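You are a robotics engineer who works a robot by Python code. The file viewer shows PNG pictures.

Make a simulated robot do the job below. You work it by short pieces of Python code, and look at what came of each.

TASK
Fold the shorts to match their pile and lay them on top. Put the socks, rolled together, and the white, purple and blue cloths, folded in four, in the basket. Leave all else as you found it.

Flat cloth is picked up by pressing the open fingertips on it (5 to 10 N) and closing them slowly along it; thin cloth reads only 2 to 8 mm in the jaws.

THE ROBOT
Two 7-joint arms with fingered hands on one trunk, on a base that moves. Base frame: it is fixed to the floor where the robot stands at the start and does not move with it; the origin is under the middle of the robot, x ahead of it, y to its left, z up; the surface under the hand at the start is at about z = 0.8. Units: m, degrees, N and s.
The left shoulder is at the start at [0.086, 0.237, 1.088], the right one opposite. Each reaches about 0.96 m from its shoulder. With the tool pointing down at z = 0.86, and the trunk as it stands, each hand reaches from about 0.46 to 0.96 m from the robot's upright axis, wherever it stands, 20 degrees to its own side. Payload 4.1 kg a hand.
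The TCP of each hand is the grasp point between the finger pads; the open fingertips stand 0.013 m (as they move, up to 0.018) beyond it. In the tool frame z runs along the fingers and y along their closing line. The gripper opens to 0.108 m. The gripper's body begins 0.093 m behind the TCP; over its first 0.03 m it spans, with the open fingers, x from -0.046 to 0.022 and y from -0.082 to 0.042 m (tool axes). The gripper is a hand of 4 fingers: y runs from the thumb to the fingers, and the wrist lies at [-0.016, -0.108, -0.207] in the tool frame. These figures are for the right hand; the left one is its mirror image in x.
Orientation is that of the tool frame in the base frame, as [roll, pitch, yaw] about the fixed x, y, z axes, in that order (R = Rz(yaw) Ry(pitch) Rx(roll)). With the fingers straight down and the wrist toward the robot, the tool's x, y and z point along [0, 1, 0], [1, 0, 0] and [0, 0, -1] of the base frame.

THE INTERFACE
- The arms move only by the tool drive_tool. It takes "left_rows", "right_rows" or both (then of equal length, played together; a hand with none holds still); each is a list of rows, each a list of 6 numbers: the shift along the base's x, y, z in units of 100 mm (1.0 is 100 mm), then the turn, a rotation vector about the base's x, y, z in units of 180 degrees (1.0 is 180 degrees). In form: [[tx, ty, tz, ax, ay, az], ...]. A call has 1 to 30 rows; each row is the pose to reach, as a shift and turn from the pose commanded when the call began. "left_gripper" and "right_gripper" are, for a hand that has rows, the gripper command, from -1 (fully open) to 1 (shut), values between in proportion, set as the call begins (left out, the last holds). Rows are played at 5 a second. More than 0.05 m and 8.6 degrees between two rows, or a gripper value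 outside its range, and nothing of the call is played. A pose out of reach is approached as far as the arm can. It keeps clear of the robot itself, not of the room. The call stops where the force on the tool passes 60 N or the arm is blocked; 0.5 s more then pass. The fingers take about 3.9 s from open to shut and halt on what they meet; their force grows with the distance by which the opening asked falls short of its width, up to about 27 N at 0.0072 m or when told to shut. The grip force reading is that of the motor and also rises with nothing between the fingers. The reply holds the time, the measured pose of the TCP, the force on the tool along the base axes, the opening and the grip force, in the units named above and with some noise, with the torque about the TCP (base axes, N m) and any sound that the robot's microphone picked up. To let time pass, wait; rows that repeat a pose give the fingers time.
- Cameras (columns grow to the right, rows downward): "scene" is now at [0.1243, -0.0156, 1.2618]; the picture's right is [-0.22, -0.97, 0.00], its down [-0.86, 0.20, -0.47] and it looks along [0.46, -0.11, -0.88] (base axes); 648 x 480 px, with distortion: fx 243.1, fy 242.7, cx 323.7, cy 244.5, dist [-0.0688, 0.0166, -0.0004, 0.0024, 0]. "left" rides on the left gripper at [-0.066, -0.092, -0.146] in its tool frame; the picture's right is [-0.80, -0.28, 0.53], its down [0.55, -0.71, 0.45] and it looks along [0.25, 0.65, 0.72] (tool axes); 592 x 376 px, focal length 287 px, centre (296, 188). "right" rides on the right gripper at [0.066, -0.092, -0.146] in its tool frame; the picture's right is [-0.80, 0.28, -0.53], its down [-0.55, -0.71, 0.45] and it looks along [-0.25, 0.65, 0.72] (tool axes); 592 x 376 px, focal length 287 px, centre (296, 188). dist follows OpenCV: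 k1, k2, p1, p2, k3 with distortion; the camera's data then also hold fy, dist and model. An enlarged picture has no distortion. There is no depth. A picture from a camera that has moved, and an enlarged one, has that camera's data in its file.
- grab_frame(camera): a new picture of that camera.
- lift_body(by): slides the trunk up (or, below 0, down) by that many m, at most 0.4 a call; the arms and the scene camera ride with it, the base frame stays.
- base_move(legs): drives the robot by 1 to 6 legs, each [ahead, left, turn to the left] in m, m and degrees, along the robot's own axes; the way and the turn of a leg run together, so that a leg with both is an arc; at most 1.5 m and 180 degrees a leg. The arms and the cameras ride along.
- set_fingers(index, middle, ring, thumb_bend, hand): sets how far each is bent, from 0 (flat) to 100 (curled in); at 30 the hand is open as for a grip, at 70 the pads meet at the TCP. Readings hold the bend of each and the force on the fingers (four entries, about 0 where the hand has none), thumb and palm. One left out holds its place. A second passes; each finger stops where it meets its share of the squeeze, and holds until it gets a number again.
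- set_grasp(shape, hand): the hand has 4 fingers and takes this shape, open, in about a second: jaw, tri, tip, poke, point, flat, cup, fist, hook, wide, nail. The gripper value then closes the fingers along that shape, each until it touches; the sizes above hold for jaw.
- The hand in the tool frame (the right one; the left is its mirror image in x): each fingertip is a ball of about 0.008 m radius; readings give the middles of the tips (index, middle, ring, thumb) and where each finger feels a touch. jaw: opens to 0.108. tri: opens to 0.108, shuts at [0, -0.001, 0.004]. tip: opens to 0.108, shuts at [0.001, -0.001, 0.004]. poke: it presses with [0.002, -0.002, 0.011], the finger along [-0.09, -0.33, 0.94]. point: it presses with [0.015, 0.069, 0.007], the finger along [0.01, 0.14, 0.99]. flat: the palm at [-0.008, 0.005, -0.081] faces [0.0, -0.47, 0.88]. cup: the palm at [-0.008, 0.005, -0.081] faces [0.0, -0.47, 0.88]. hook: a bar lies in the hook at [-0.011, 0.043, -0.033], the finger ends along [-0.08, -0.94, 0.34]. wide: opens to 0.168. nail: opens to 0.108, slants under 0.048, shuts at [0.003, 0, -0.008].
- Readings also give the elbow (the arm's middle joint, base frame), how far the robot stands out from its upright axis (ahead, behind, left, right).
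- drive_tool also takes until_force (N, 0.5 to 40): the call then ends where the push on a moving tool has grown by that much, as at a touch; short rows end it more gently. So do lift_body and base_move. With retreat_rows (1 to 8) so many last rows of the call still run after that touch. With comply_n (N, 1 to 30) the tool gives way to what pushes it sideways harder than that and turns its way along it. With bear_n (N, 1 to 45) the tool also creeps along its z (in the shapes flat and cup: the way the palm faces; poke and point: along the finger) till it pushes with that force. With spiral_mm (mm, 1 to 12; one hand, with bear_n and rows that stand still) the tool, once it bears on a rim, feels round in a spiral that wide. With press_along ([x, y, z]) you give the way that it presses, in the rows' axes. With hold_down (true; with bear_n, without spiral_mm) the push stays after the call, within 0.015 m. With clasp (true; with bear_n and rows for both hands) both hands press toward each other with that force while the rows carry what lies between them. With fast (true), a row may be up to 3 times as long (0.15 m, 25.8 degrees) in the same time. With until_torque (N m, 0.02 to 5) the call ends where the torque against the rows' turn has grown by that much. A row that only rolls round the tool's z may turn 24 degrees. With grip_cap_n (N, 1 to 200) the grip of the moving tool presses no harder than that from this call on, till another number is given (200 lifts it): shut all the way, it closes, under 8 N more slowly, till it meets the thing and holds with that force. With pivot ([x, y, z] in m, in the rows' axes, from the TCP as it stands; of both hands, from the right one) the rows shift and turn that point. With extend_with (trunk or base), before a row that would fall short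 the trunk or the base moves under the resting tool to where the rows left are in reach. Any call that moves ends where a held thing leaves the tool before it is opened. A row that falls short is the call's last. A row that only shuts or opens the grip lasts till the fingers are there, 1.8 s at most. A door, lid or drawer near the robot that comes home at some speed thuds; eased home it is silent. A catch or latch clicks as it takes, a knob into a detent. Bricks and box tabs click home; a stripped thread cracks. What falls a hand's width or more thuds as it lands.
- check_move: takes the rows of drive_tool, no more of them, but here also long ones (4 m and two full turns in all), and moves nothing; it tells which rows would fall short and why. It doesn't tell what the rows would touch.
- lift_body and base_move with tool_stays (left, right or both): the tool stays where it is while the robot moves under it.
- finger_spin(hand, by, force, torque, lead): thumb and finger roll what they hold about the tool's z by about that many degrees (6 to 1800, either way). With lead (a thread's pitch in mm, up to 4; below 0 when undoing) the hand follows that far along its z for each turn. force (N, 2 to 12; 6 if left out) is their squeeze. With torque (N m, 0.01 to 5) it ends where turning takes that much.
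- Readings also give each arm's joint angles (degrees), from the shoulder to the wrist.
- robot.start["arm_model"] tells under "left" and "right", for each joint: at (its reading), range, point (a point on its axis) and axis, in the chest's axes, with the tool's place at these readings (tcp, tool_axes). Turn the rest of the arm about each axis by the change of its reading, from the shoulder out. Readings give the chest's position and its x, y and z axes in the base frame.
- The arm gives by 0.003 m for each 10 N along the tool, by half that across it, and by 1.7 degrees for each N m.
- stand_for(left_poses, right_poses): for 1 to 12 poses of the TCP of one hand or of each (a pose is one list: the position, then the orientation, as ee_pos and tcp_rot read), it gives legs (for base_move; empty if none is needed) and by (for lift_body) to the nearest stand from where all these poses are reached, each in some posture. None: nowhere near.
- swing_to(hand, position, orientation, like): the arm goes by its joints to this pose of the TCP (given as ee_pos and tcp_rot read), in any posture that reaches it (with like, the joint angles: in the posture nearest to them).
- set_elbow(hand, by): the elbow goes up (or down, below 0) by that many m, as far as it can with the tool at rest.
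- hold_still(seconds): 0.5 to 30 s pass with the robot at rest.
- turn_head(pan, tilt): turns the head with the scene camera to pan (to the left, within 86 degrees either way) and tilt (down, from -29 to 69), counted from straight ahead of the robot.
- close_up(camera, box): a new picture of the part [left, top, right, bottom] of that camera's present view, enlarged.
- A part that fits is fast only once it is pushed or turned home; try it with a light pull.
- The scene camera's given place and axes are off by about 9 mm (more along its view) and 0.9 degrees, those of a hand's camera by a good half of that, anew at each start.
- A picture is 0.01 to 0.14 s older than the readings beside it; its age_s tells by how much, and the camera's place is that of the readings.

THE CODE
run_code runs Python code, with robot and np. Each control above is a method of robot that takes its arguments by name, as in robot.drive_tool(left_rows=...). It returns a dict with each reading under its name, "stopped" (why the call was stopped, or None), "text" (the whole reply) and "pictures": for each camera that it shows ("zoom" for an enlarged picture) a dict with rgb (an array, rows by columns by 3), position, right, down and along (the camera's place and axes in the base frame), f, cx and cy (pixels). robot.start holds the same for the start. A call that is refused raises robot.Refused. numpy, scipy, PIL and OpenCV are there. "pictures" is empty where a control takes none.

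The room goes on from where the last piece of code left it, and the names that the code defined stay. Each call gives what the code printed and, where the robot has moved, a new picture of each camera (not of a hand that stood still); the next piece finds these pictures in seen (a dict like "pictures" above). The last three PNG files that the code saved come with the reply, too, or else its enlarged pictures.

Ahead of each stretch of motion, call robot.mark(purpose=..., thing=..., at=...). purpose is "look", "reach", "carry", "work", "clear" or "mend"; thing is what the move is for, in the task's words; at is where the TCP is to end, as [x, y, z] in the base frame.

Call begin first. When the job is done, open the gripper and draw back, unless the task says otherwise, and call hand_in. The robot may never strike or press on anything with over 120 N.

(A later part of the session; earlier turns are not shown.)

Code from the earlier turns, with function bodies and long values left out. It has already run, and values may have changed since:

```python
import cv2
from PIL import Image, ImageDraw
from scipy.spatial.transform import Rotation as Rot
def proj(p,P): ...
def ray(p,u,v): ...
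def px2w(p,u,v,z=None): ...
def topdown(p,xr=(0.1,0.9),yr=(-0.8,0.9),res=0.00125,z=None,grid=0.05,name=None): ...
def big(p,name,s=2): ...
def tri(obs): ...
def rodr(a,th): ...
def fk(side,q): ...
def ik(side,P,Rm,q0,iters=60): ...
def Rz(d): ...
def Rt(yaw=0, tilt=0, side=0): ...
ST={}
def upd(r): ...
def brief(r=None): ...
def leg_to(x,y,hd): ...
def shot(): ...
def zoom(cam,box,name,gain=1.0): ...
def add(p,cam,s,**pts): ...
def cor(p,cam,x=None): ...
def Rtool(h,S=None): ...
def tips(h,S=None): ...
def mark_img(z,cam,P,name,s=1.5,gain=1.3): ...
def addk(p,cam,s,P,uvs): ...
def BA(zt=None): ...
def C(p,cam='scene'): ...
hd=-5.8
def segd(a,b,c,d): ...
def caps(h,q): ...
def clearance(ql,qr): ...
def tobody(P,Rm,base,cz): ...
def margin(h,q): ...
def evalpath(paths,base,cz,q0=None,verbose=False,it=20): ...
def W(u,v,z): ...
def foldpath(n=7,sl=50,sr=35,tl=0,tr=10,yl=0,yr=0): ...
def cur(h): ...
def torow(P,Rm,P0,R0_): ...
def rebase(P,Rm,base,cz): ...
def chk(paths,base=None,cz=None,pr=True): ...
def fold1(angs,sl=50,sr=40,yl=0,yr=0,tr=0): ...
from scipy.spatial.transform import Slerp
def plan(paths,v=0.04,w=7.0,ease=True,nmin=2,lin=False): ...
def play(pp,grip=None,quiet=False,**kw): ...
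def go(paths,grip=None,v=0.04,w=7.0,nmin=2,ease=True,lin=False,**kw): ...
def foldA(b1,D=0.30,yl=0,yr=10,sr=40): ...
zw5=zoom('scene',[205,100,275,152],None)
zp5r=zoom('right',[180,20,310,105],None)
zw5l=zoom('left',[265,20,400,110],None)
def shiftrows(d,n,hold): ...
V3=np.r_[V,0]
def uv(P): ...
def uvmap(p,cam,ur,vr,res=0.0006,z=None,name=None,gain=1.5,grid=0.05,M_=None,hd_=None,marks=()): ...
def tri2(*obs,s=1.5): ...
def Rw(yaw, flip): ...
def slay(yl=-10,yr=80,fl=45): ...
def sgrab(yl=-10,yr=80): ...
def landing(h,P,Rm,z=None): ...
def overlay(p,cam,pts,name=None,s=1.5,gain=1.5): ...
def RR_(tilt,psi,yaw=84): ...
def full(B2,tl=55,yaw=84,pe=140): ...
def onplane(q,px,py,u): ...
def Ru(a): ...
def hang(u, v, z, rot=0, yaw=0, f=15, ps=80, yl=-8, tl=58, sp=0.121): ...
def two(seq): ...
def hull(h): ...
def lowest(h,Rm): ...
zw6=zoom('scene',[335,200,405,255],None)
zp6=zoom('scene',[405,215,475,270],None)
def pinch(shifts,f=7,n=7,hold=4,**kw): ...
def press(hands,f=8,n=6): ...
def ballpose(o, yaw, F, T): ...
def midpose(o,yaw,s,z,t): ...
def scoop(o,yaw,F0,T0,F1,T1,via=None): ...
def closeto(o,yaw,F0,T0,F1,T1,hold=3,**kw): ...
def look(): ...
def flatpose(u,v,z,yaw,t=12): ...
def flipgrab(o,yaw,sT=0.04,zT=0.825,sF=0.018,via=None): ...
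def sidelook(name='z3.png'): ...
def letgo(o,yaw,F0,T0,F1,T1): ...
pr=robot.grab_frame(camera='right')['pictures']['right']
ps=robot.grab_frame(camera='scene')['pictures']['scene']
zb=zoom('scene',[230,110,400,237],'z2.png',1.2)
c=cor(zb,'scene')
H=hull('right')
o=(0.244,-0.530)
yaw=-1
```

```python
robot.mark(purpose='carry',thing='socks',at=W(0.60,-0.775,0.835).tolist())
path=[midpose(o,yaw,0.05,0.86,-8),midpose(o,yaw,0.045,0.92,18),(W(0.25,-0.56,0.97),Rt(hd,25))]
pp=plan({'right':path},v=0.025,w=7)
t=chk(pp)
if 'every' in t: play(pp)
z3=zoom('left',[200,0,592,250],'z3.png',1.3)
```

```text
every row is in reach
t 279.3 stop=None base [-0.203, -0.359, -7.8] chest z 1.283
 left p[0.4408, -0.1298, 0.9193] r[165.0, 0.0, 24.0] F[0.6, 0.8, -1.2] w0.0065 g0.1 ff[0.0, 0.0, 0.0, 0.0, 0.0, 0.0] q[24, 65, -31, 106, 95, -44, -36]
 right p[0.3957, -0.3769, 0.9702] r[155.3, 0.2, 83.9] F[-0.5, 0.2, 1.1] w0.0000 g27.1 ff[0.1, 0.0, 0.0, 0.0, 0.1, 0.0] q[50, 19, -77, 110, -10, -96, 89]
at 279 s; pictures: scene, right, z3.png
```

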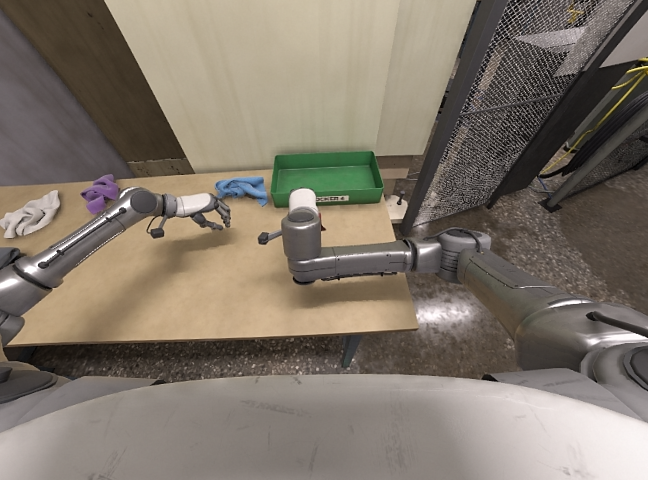

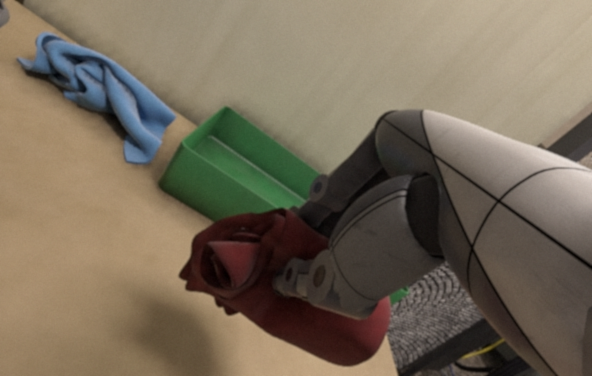

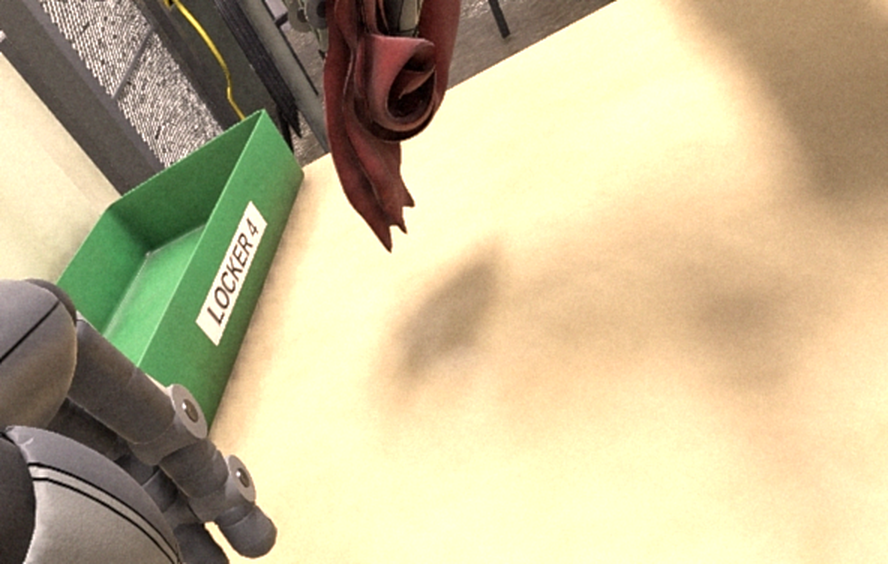

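```python
pr=seen['right']
c3=cor(z3,'left')
# tail tip: intersect the left camera's ray with the plane v=-0.55
def ray(c,a,b):
    d=c['along']+c['right']*(a-c['cx'])/c['f']+c['down']*(b-c['cy'])/c['f']; return np.array(c['position']),d/np.linalg.norm(d)
for a,b in [(390,250),(412,206),(400,140)]:
    O,d=ray(c3,a/1.5,b/1.5)
    for vv in(-0.53,-0.56):
        t=(vv-uv(O)[1])/(d@V3); print((a,b),np.round(uv(O+t*d),3),end=' ')
    print()
def rimclear(h,P,Rm,wd=0.0):
    Q=np.array([uv(q) for q in P+hull(h)@Rm.T]); 
    out=Q[(Q[:,0]<0.46)|(Q[:,1]<-0.84)|(Q[:,1]>-0.45)]
    return (round(out[:,2].min(),3) if len(out) else None), round(Q[:,0].max(),3), round(Q[:,1].min(),3), round(Q[:,1].max(),3)
vb=-0.768
setp=[(W(0.40,-0.67,0.995),Rt(hd,25)),(W(0.55,-0.755,0.975),Rt(hd,25)),(W(0.585,vb,0.895),Rt(hd,25)),(W(0.622,vb,0.848),Rt(hd,27)),(W(0.605,vb,0.833),Rt(hd,33))]
for P,Rm in setp: print(rimclear('right',P,Rm))
for base in [(-0.09,-0.375,-7.8),(-0.08,-0.40,-10)]:
    print(uv(np.r_[base[:2],0])); print(evalpath({'right':setp},base,1.283,verbose=True)); chk({'right':setp},base)
print(ST['stands out'])
```

```text
(390, 250) [ 0.273 -0.53   0.869] (390, 250) [ 0.286 -0.56   0.851] 
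(412, 206) [ 0.252 -0.53   0.887] (412, 206) [ 0.263 -0.56   0.872] 
(400, 140) [ 0.243 -0.53   0.921] (400, 140) [ 0.252 -0.56   0.908] 
(np.float64(0.992), np.float64(0.424), np.float64(-0.746), np.float64(-0.582))
(np.float64(1.025), np.float64(0.574), np.float64(-0.831), np.float64(-0.667))
(np.float64(0.968), np.float64(0.609), np.float64(-0.844), np.float64(-0.68))
(np.float64(0.926), np.float64(0.644), np.float64(-0.844), np.float64(-0.68))
(np.float64(0.893), np.float64(0.623), np.float64(-0.844), np.float64(-0.68))
[-0.2328 -0.6072  0.    ]
0  r e0.000 [ 41  29 -62 115 -10 -86  75] elb z1.04
1  r e0.000 [ 46  33 -56  90   0 -60  72] elb z1.08
2  r e0.000 [ 44  27 -56  72  -7 -45  74] elb z1.05
3  r e0.000 [ 45  19 -53  51 -18 -31  80] elb z1.04
4  r e0.000 [ 39  17 -46  50 -39 -27  91] elb z1.01
(np.float64(0.0), 9, 29)
every row is in reach
[-0.2204 -0.6311  0.    ]
0  r e0.000 [ 42  23 -64 113 -12 -88  74] elb z1.03
1  r e0.000 [ 47  28 -57  89  -2 -62  71] elb z1.07
2  r e0.000 [ 45  23 -57  72  -8 -47  74] elb z1.05
3  r e0.000 [ 47  15 -56  51 -19 -33  81] elb z1.04
4  r e0.000 [ 41  14 -51  50 -39 -30  93] elb z1.01
(np.float64(0.0), 9, 27)
every row is in reach
[0.66, 0.29, 0.65, 0.35]
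at 283 s; pictures: scene
```

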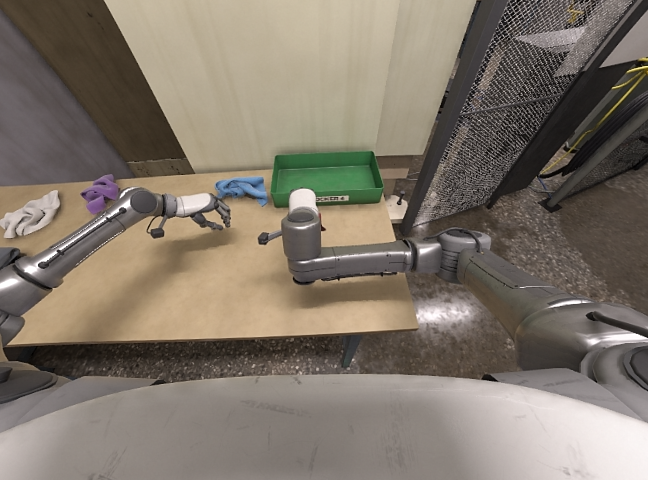

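```python
vb=-0.768
robot.mark(purpose='carry',thing='socks',at=W(0.607,vb,0.835).tolist())
r=robot.base_move(legs=[leg_to(-0.09,-0.375,-7.8)]); brief(upd(r) or r)
setp=[(W(0.43,-0.65,1.005),Rt(hd,24)),(W(0.535,-0.75,0.985),Rt(hd,22)),(W(0.567,vb,0.917),Rt(hd,22)),(W(0.623,vb,0.866),Rt(hd,24))]
pp=plan({'right':setp},v=0.03,w=7)
t=chk(pp)
if 'every' in t: play(pp)
z2=zoom('scene',[270,130,470,280],'z2.png',1.2)
z3=zoom('right',[100,130,420,376],'z3.png',1.8)
```

```text
t 287.5 stop=stopped in leg 1: the robot was blocked (the scanner: something stands in the base's way); the commanded pose is now the measured one base [-0.1589, -0.3673, -7.6] chest z 1.283
 left p[0.4868, -0.1361, 0.9192] r[165.0, 0.0, 24.1] F[1.6, -0.3, -1.8] w0.0065 g0.1 ff[0.1, 0.0, 0.1, 0.0, 0.0, 0.1] q[24, 65, -31, 106, 95, -44, -36]
 right p[0.4414, -0.383, 0.9698] r[155.3, 0.2, 83.9] F[0.5, 0.5, 1.1] w0.0000 g27.3 ff[0.1, 0.1, 0.0, 0.0, 0.0, 0.0] q[50, 19, -78, 110, -10, -96, 89]
every row is in reach
t 291.7 stop=None base [-0.1589, -0.3673, -7.6] chest z 1.282
 left p[0.4866, -0.1366, 0.9196] r[165.0, -0.1, 24.0] F[0.5, 0.9, -1.0] w0.0065 g0.1 ff[0.0, 0.1, 0.1, 0.1, 0.0, 0.1] q[24, 65, -31, 106, 95, -44, -36]
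 right p[0.7481, -0.623, 0.8638] r[156.0, -0.2, 84.2] F[-0.7, 0.3, 0.9] w0.0000 g27.0 ff[0.0, 0.0, 0.0, 0.0, 0.1, 0.1] q[62, 10, -69, 16, -1, -14, 84]
at 292 s; pictures: scene, right, left, z2.png, z3.png
```

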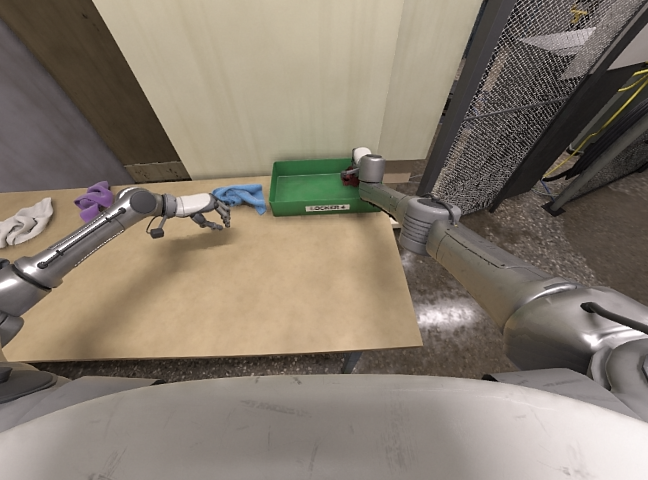

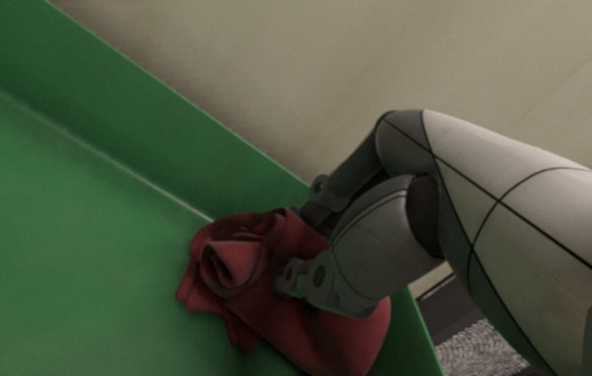

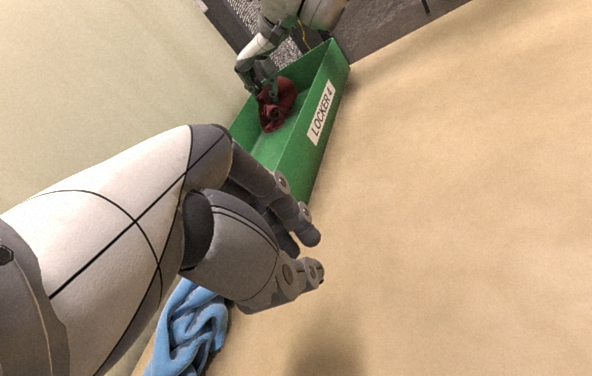

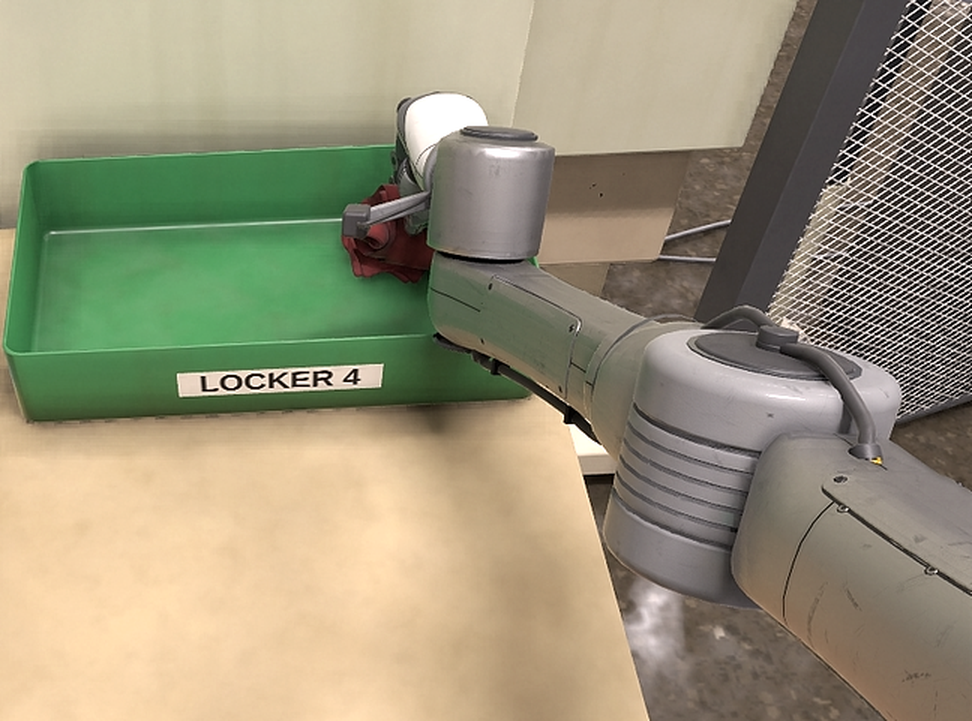

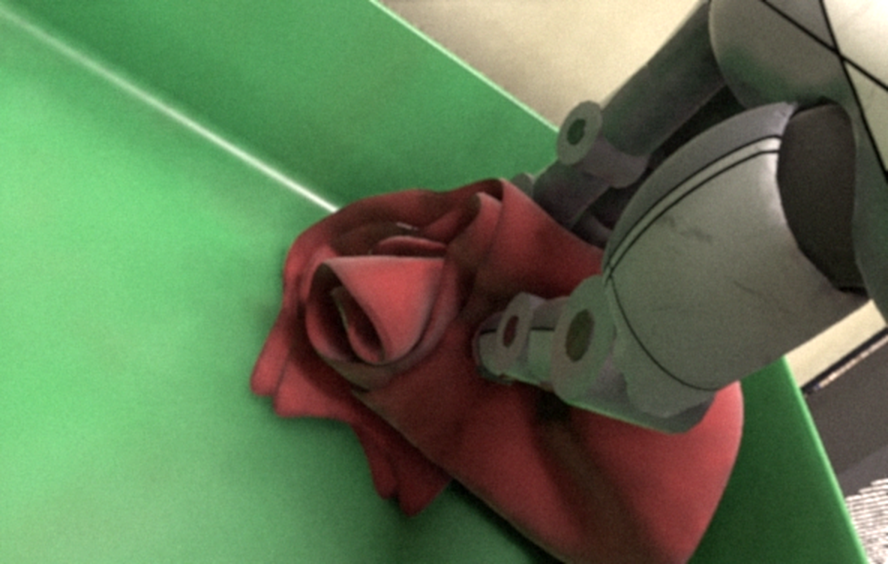

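```python
z0=zoom('left',[215,0,385,150],'z1.png',1.2)
setp=[(W(0.617,vb,0.847),Rt(hd,25)),(W(0.597,vb,0.832),Rt(hd,28))]
for P,Rm in setp: print(rimclear('right',P,Rm))
pp=plan({'right':setp},v=0.015,w=5)
t=chk(pp)
if 'every' in t: play(pp,until_force=8)
z2=zoom('left',[215,0,385,150],'z2.png',1.2)
z3=zoom('right',[100,130,420,376],'z3.png',1.8)
```

```text
(np.float64(0.931), np.float64(0.641), np.float64(-0.844), np.float64(-0.68))
(np.float64(0.898), np.float64(0.618), np.float64(-0.844), np.float64(-0.68))
every row is in reach
t 295.6 stop=stopped in row 5 (right hand): the force on the tool changed by as much as was asked; the commanded pose now lies on the row's line, as far along as the tool got base [-0.1589, -0.3673, -7.6] chest z 1.283
 left p[0.4865, -0.1361, 0.9193] r[165.0, 0.0, 24.0] F[1.8, 0.7, -2.2] w0.0065 g0.1 ff[0.0, 0.1, 0.0, 0.0, 0.0, 0.1] q[24, 65, -31, 106, 95, -44, -36]
 right p[0.7207, -0.6173, 0.8365] r[152.0, 0.2, 84.3] F[-0.5, -0.7, 6.4] w0.0000 g27.0 ff[0.0, 0.0, 0.1, 0.0, 0.0, 0.1] q[55, 15, -68, 28, -26, -19, 105]
at 296 s; pictures: scene, right, z1.png, z2.png, z3.png
```

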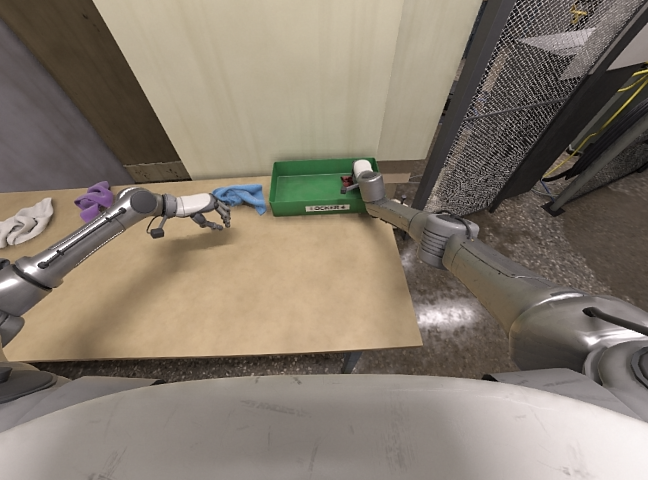

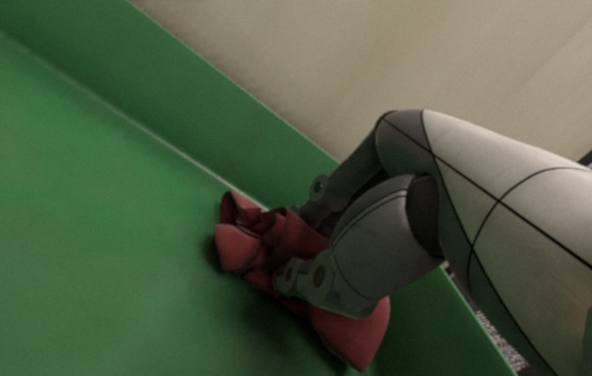

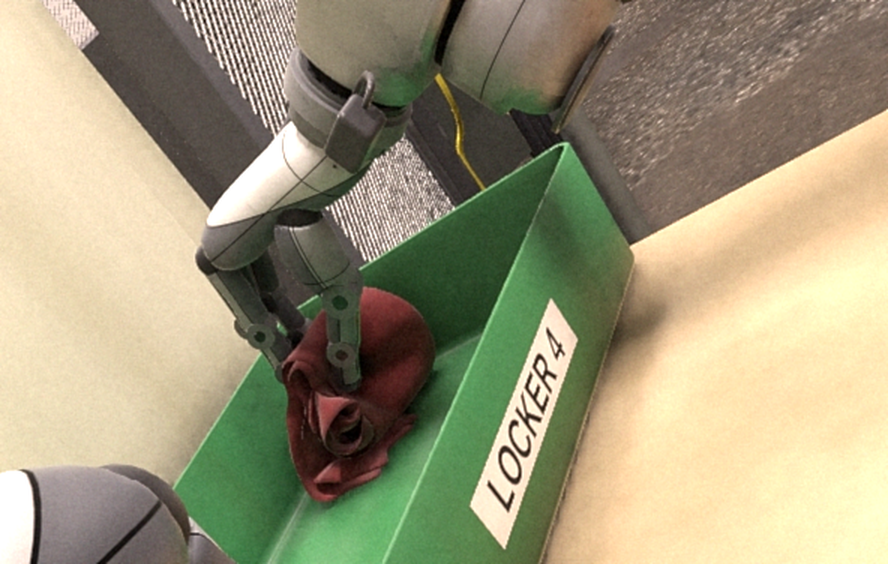

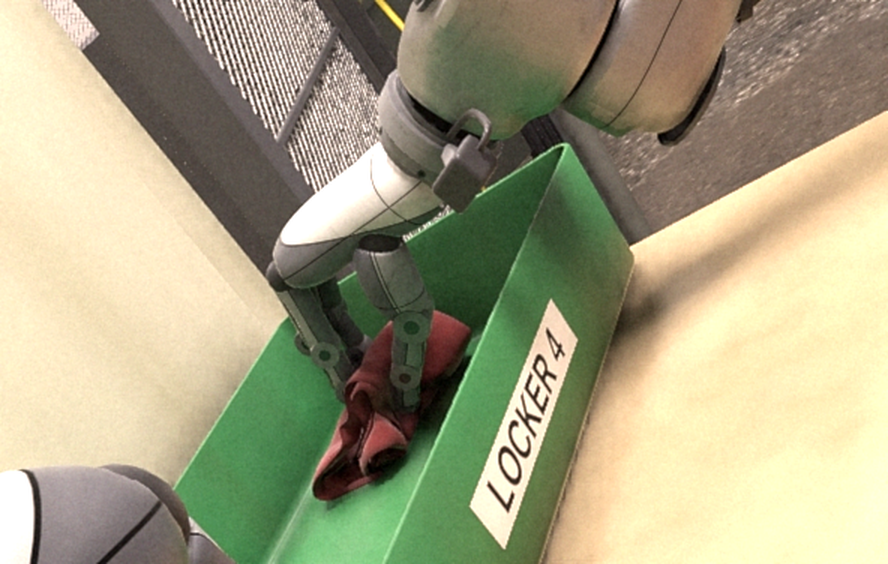

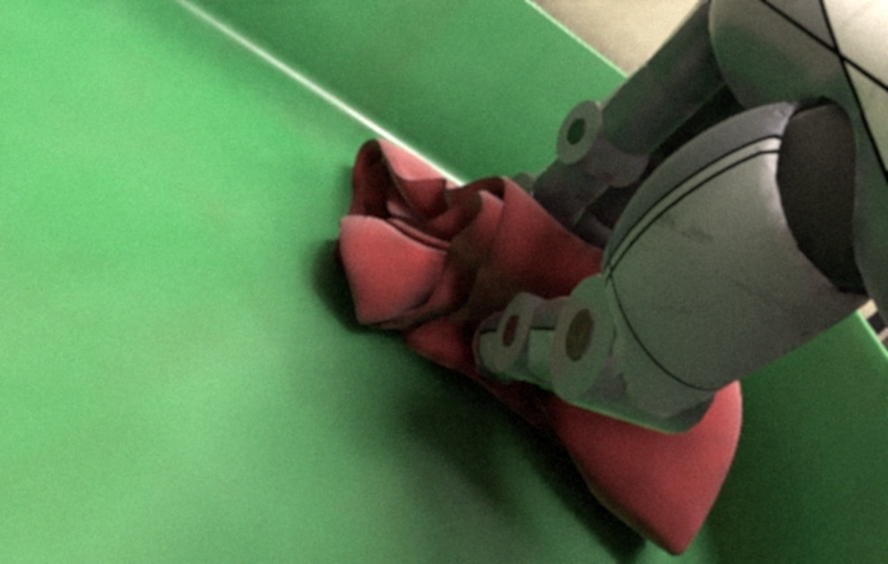

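```python
print(ST['right_wrist_torque'], uv(cur('right')[0]))
robot.mark(purpose='clear',thing='socks',at=W(0.50,-0.70,1.0).tolist())
rel=[(W(0.595,vb,0.842),Rt(hd,25))]
play(plan({'right':rel},v=0.01,w=2,ease=False,nmin=7),grip={'right':0.052})
z2=zoom('left',[215,0,385,150],'z1.png',1.2)
out=[(W(0.593,vb,0.90),Rt(hd,22)),(W(0.55,-0.75,0.97),Rt(hd,20))]
go({'right':out},v=0.025)
z2=zoom('left',[215,0,385,150],'z2.png',1.2)
z3=zoom('right',[100,100,420,346],'z3.png',1.8)
```

```text
[0.03, 0.06, 0.15] [ 0.5982 -0.7664  0.8365]
t 298.7 stop=None base [-0.1589, -0.3673, -7.6] chest z 1.283
 left p[0.4868, -0.1361, 0.9192] r[165.0, 0.0, 24.1] F[1.9, 0.9, -2.3] w0.0065 g0.0 ff[0.1, 0.1, 0.0, 0.0, 0.0, 0.0] q[24, 65, -31, 106, 95, -44, -36]
 right p[0.7157, -0.6193, 0.8417] r[155.2, 0.3, 84.3] F[0.8, -0.1, -0.2] w0.0405 g0.9 ff[0.1, 0.1, 0.1, 0.0, 0.0, 0.0] q[56, 18, -70, 36, -10, -24, 93]
t 301.0 stop=None base [-0.1589, -0.3673, -7.6] chest z 1.282
 left p[0.487, -0.1361, 0.9192] r[165.0, 0.0, 24.0] F[1.6, 1.0, -2.3] w0.0065 g0.1 ff[0.0, 0.1, 0.0, 0.0, 0.1, 0.0] q[24, 65, -31, 106, 95, -44, -36]
 right p[0.674, -0.5959, 0.9704] r[160.2, -0.2, 83.8] F[0.0, 1.1, 0.7] w0.0513 g0.1 ff[0.0, 0.1, 0.1, 0.0, 0.1, 0.0] q[62, 34, -73, 75, 15, -51, 79]
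at 301 s; pictures: scene, right, z1.png, z2.png, z3.png
```

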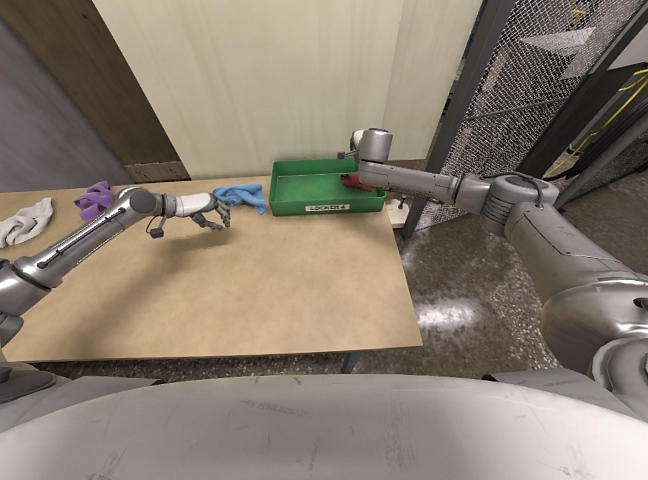

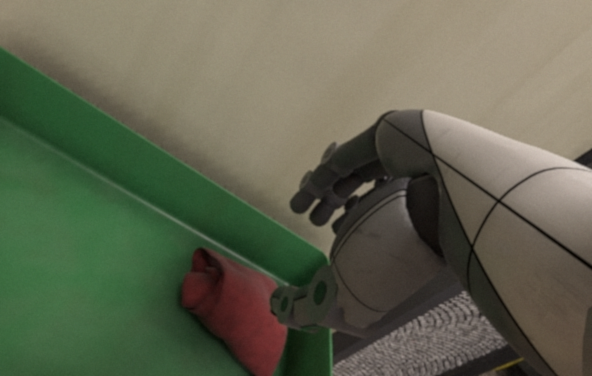

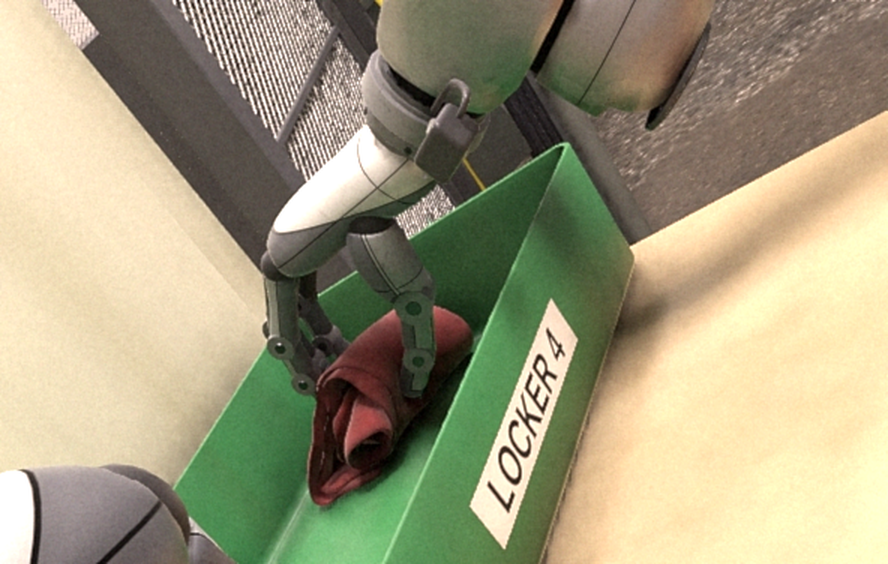

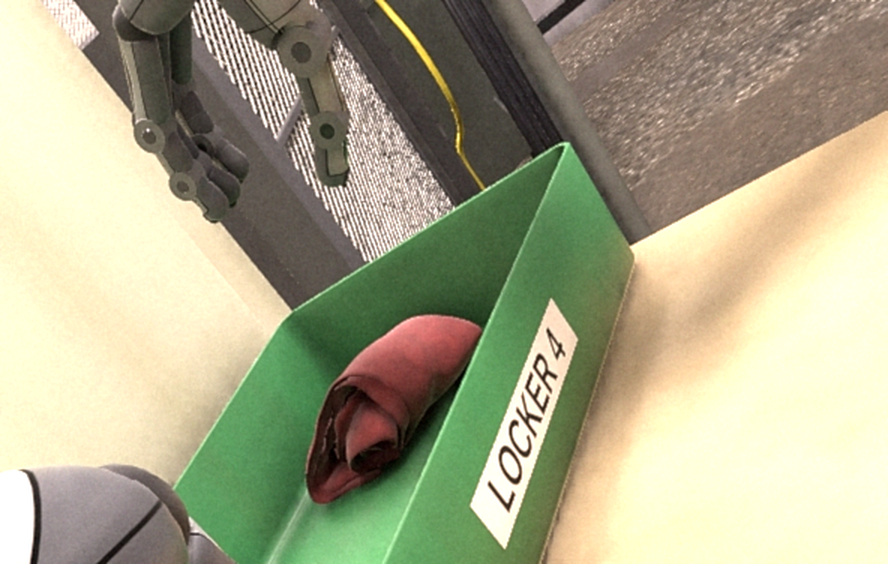

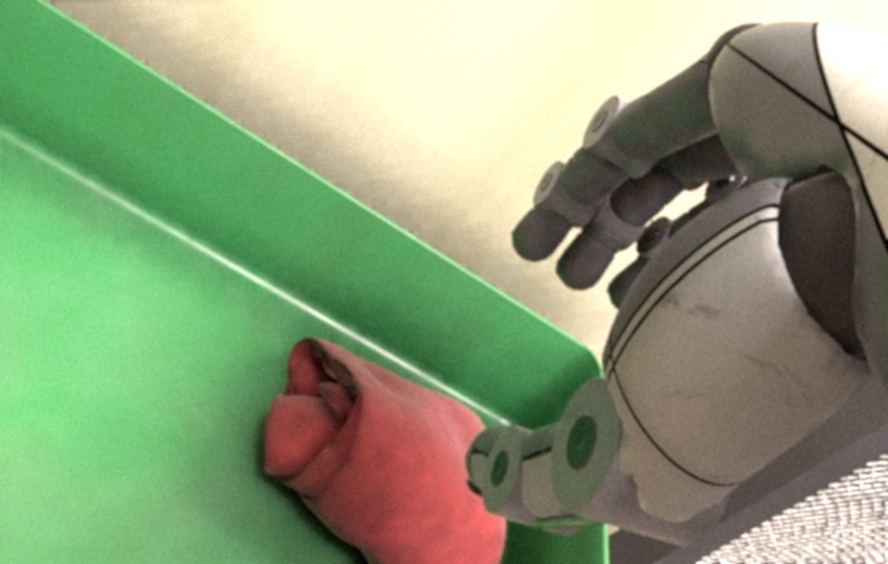

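```python
def sv(z,name,gain=1.0,s=1.5):
    a=np.clip(z['rgb'].astype(float)*gain,0,255).astype(np.uint8); Image.fromarray(a).resize((int(a.shape[1]*s),int(a.shape[0]*s)),Image.LANCZOS).save(name)
for nm in ['zw4','zw5','zw6','zw5l','zp4','zp5','zp6','zp5r']:
    z=globals()[nm]; print(nm,np.round(z['position'],3),round(z['f']))
sv(zw5,'z1.png'); sv(zw6,'z2.png'); sv(zw5l,'z3.png')
```

```text
zw4 [-0.036  0.225  1.481] 2069
zw5 [-0.025 -0.15   1.467] 2063
zw6 [0.023 0.368 1.487] 2109
zw5l [0.106 0.286 1.312] 1201
zp4 [-0.036  0.225  1.481] 2011
zp5 [-0.025 -0.15   1.467] 2201
zp6 [0.023 0.368 1.487] 2076
zp5r [4.040e-01 1.000e-03 1.258e+00] 1271
at 301 s; pictures: z1.png, z2.png, z3.png
```

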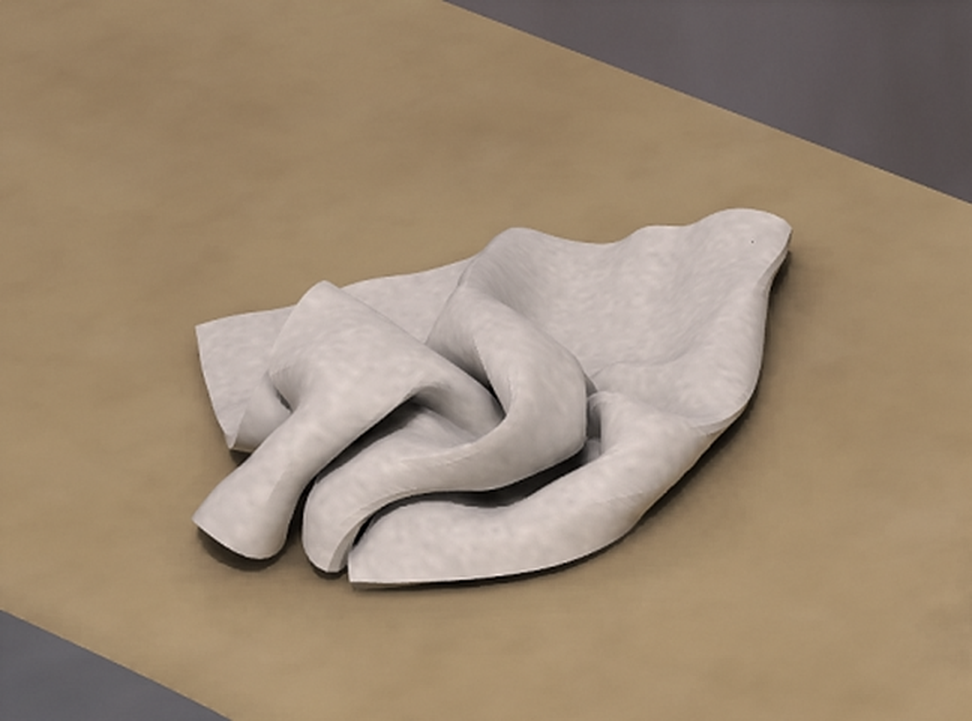

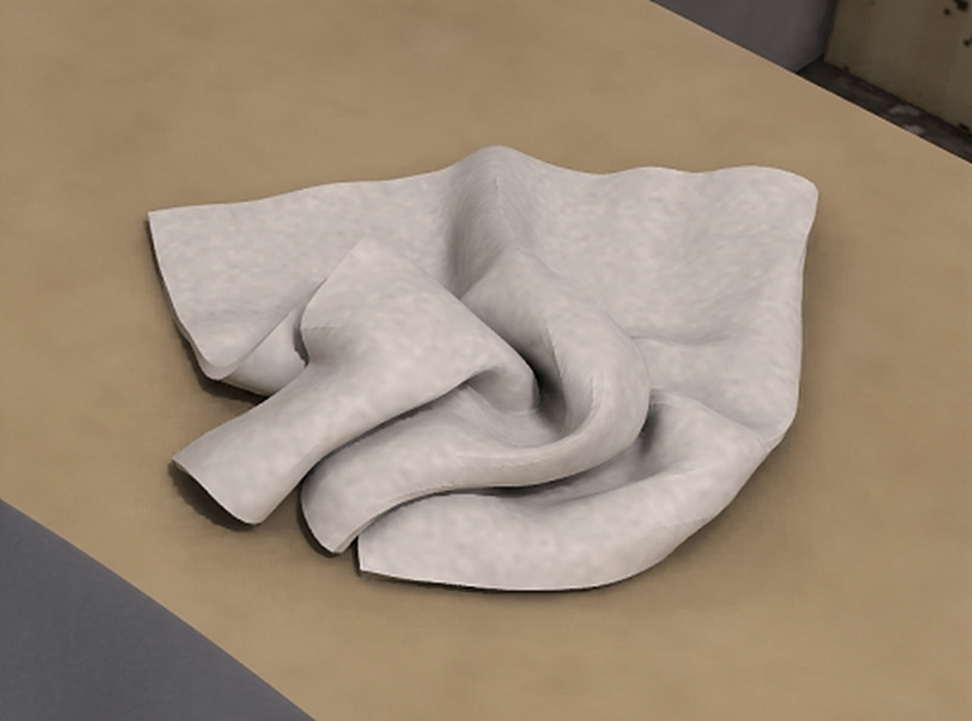

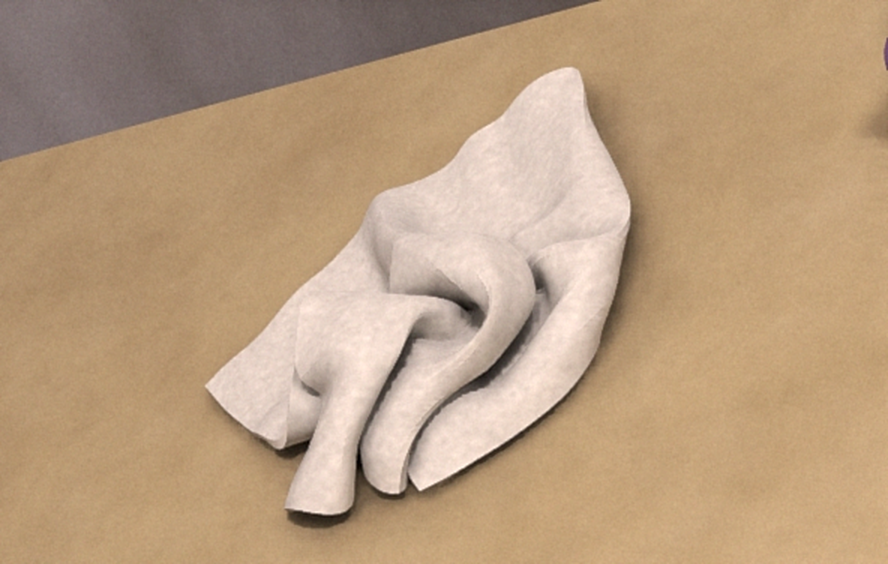

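```python
Wc={'A':[(zw5,'scene',196,326),(zw6,'scene',149,213),(zw5l,'left',205,386)],
    'B':[(zw5,'scene',791,230),(zw6,'scene',818,190),(zw5l,'left',578,69)],
    'C':[(zw5,'scene',351,583),(zw6,'scene',360,570),(zw5l,'left',420,490)],
    'D':[(zw5,'scene',193,520),(zw6,'scene',172,460),(zw5l,'left',287,509)],
    'D2':[(zw5,'scene',262,559),(zw6,'scene',252,524),(zw5l,'left',345,512)],
    'AB':[(zw5,'scene',518,228),(zw6,'scene',497,146),(zw5l,'left',378,195)],
    'BC1':[(zw5,'scene',733,418),(zw6,'scene',783,437),(zw5l,'left',628,230)],
    'BC2':[(zw5,'scene',600,548),(zw6,'scene',630,578),(zw5l,'left',570,393)],
    'AD':[(zw5,'scene',231,448),(zw6,'scene',213,377),(zw5l,'left',285,447)],
    'top':[(zw5,'scene',323,282),(zw6,'scene',365,238),(zw5l,'left',300,292)],
    'CD':[(zw5,'scene',338,570),(zw6,'scene',337,551),(zw5l,'left',402,492)]}
WP={}
for k,o_ in Wc.items():
    X,e=tri2(*o_); WP[k]=X; print(k,np.round(X,3),np.round(uv(X),3),e)
d=lambda *ks: round(sum(np.linalg.norm(WP[a]-WP[b]) for a,b in zip(ks,ks[1:])),3)
print('AB',d('A','AB','B'),'BC',d('B','BC1','BC2','C'))
sv(zp6,'z1.png',1.2); sv(zp5r,'z2.png',1.8)
im=uvmap(zw6,'scene',(0.30,0.68),(0.42,0.82),res=0.0005,z=0.81,name='z3.png',gain=1.1)
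```

```text
Traceback (most recent call last):
  File "code94", line 14, in <module>
    X,e=tri2(*o_); WP[k]=X; print(k,np.round(X,3),np.round(uv(X),3),e)
        ~~~~^^^^^
  File "code32", line 3, in tri2
    X,e=tri([(cor(p,c),(u+0.5)/s-0.5,(v+0.5)/s-0.5) for p,c,u,v in obs]); return X,np.round(np.abs(e).max(),1)
        ~~~^^^^^^^^^^^^^^^^^^^^^^^^^^^^^^^^^^^^^^^^^^^^^^^^^^^^^^^^^^^^^
  File "code3", line 5, in tri
    d=ray(p,u,v);M=np.eye(3)-np.outer(d,d);A+=M;b+=M@p['position']
                   ~~~~~~~~~^~~~~~~~~~~~~~
ValueError: operands could not be broadcast together with shapes (3,3) (6,6)
at 301 s; pictures: none, as the robot has not moved
```

```python
def ray(p,u,v):
    if p.get('dist') is not None:
        K=np.array([[p['f'],0,p['cx']],[0,p.get('fy',p['f']),p['cy']],[0,0,1]])
        x,y=cv2.undistortPointsIter(np.array([[[u,v]]],float),K,np.array(p['dist'],float),None,None,(3,50,1e-8))[0,0]
    else: x,y=(u-p['cx'])/p['f'],(v-p['cy'])/p['f']
    d=p['along']+x*p['right']+y*p['down']; return d/np.linalg.norm(d)
ps=seen['scene']; print(proj(ps,px2w(ps,40,200)))
WP={}
for k,o_ in Wc.items():
    X,e=tri2(*o_); WP[k]=X; print(k,np.round(X,3),np.round(uv(X),3),e)
plen=lambda D,*ks: round(sum(np.linalg.norm(D[a]-D[b]) for a,b in zip(ks,ks[1:])),3)
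print('AB',plen(WP,'A','AB','B'),'BC',plen(WP,'B','BC1','BC2','C'))
sv(zp6,'z1.png',1.2); sv(zp5r,'z2.png',1.8)
im=uvmap(zw6,'scene',(0.30,0.68),(0.42,0.82),res=0.0005,z=0.81,name='z3.png',gain=1.1)
```

```text
[ 39.95922504 200.01211739]
A [0.731 0.885 0.806] [0.457 0.729 0.806] 1.6
B [0.884 0.709 0.812] [0.626 0.569 0.812] 0.7
C [0.634 0.725 0.803] [0.376 0.56  0.803] 0.9
D [0.635 0.799 0.805] [0.37  0.634 0.805] 1.7
D2 [0.629 0.764 0.803] [0.368 0.598 0.803] 2.2
AB [0.839 0.811 0.809] [0.571 0.667 0.809] 1.8
BC1 [0.771 0.656 0.806] [0.52  0.505 0.806] 6.7
BC2 [0.695 0.666 0.793] [0.443 0.508 0.793] 9.9
AD [0.671 0.811 0.81 ] [0.405 0.649 0.81 ] 1.6
top [0.717 0.787 0.855] [0.453 0.63  0.855] 4.7
CD [0.639 0.737 0.8  ] [0.38  0.573 0.8  ] 2.9
AB 0.243 BC 0.288
at 301 s; pictures: z1.png, z2.png, z3.png
```

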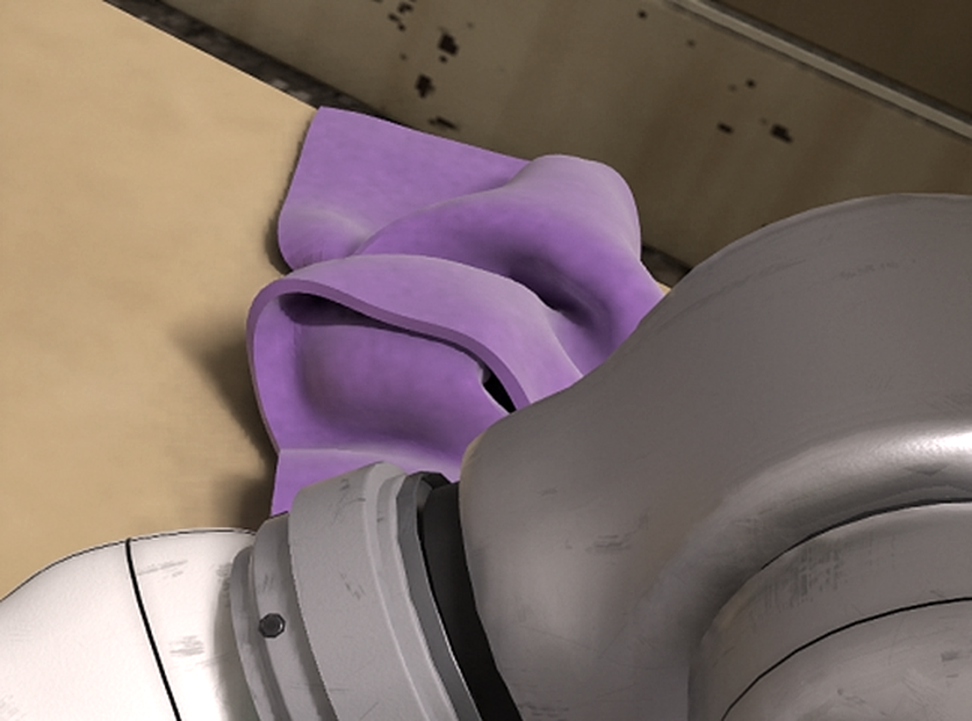

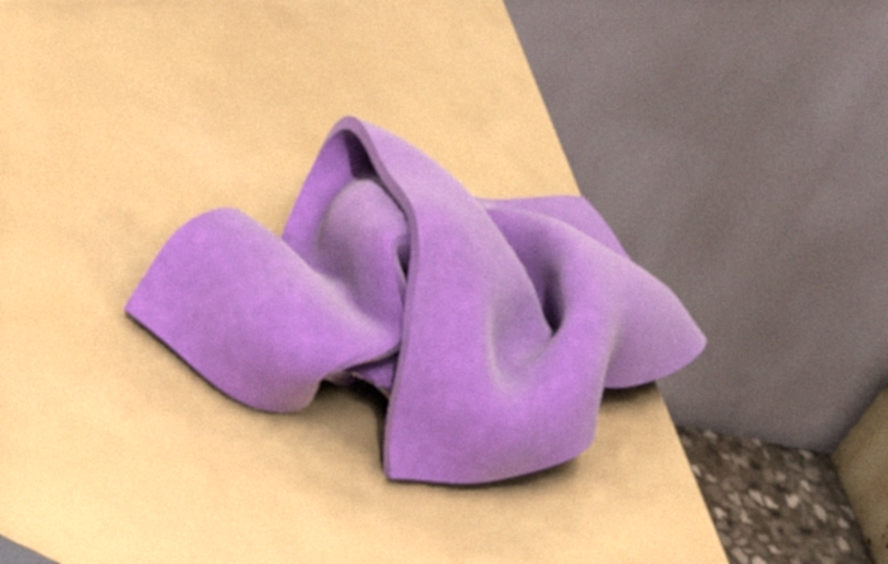

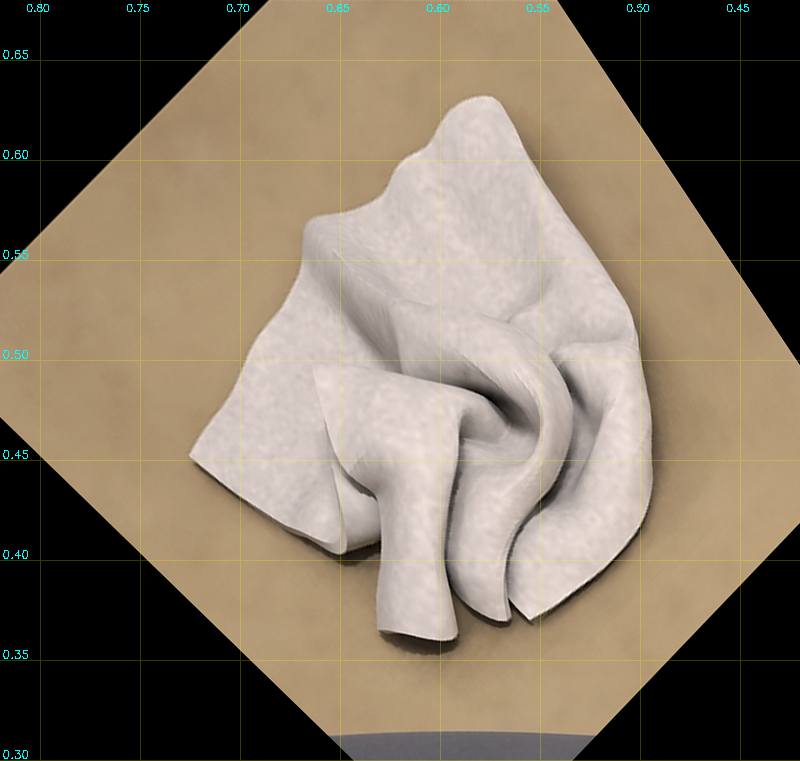

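```python
def TP(u,v,z,yaw=0,tilt=0,side=0): return (W(u,v,z),Rt(hd+yaw,tilt,side))
for base in [(-0.03,0.28,33),(-0.01,0.28,30),(0.0,0.28,38),(0.02,0.27,33)]:
  for cz in (1.283,1.2):
    a=evalpath({'right':[TP(0.33,0.44,0.93,35),TP(0.385,0.555,0.815,10)]},base,cz,it=40)
    a2=evalpath({'right':[TP(0.33,0.44,0.93,35),TP(0.385,0.555,0.815,-10)]},base,cz,it=40)
    b=evalpath({'left':[TP(0.30,0.76,0.95,0),TP(0.375,0.625,0.815,0)]},base,cz,it=40)
    b2=evalpath({'left':[TP(0.30,0.76,0.95,0),TP(0.46,0.71,0.815,-30)]},base,cz,it=40)
    print(base,cz,a,a2,b,b2)
print(ST['trunk travel left (down, up)'])
```

```text
(-0.03, 0.28, 33) 1.283 (np.float64(0.0), 9, 20) (np.float64(0.031), 9, 7) (np.float64(0.009), 9, 25) (np.float64(0.186), 9, 9)
(-0.03, 0.28, 33) 1.2 (np.float64(0.0), 9, 31) (np.float64(0.0), 9, 18) (np.float64(0.0), 9, 41) (np.float64(0.152), 9, 18)
(-0.01, 0.28, 30) 1.283 (np.float64(0.0), 9, 14) (np.float64(0.034), 9, 6) (np.float64(0.0), 9, 43) (np.float64(0.151), 9, 26)
(-0.01, 0.28, 30) 1.2 (np.float64(0.0), 9, 27) (np.float64(0.001), 9, 12) (np.float64(0.0), 9, 51) (np.float64(0.125), 9, 32)
(0.0, 0.28, 38) 1.283 (np.float64(0.0), 9, 32) (np.float64(0.0), 9, 22) (np.float64(0.001), 9, 19) (np.float64(0.181), 9, 11)
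(0.0, 0.28, 38) 1.2 (np.float64(0.0), 9, 30) (np.float64(0.0), 9, 26) (np.float64(0.0), 9, 39) (np.float64(0.148), 9, 20)
(0.02, 0.27, 33) 1.283 (np.float64(0.0), 9, 22) (np.float64(0.013), 9, 8) (np.float64(0.0), 9, 44) (np.float64(0.14), 9, 28)
(0.02, 0.27, 33) 1.2 (np.float64(0.0), 9, 31) (np.float64(0.0), 9, 22) (np.float64(0.0), 9, 51) (np.float64(0.119), 9, 5)
[-0.79, 0.15]
at 301 s; pictures: none, as the robot has not moved
```

```python
SB=(0.0,0.28,34)
hovR=TP(0.30,0.44,0.95,35,5); hovL=TP(0.28,0.72,0.96,10,5)
cz=ST['chest position'][2]
pR=rebase(*hovR,SB,cz); pL=rebase(*hovL,SB,cz)
print(np.round(uv(pR[0]),3),np.round(uv(pL[0]),3))
mid=lambda h,p,dz:((cur(h)[0]+p[0])/2+[0,0,dz],Slerp([0,1],Rot.from_matrix([cur(h)[1],p[1]]))(0.5).as_matrix())
paths={'right':[mid('right',pR,0.03),pR],'left':[mid('left',pL,0.01),pL]}
pp=plan(paths,v=0.04,w=7.5)
print(evalpath(pp,ST['robot x, y, heading'],cz)); t=chk(pp)
if 'every' in t:
    robot.mark(purpose='reach',thing='white cloth',at=W(0.38,0.555,0.815).tolist())
    play(pp,grip={'left':0.05,'right':0.045})
    r=robot.base_move(legs=[leg_to(*SB)]); brief(r)
    zs=zoom('scene',[265,130,385,220],'z1.png',1.1)
```

```text
[ 0.335 -0.656  0.95 ] [ 0.506 -0.433  0.96 ]
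(np.float64(0.0), np.float64(0.152), 27)
every row is in reach
t 304.0 stop=None base [-0.1589, -0.3673, -7.6] chest z 1.282
 left p[0.6629, -0.2772, 0.9596] r[174.9, -0.1, 52.5] F[1.1, 1.6, -0.8] w0.0473 g0.1 ff[0.0, 0.1, 0.0, 0.1, 0.0, 0.0] q[52, 40, -45, 81, 53, -55, 14]
 right p[0.4715, -0.48, 0.95] r[174.8, -0.3, 77.6] F[0.5, 1.2, 0.8] w0.0462 g0.1 ff[0.0, 0.0, 0.0, 0.1, 0.0, 0.0] q[58, 33, -74, 111, 21, -90, 92]
t 308.1 stop=None base [0.0052, 0.2646, 33.7] chest z 1.282
 left p[0.5662, 0.8741, 0.9594] r[174.9, -0.1, 93.9] F[-0.2, 1.3, -0.8] w0.0473 g0.1 ff[0.1, 0.0, 0.1, 0.0, 0.1, 0.1] q[52, 40, -45, 81, 53, -55, 14]
 right p[0.556, 0.5952, 0.9488] r[174.9, -0.1, 118.9] F[0.3, -0.1, 2.2] w0.0462 g0.1 ff[0.1, 0.0, 0.0, 0.0, 0.0, 0.1] q[58, 32, -74, 110, 21, -90, 92]
at 308 s; pictures: scene, right, left, z1.png
```

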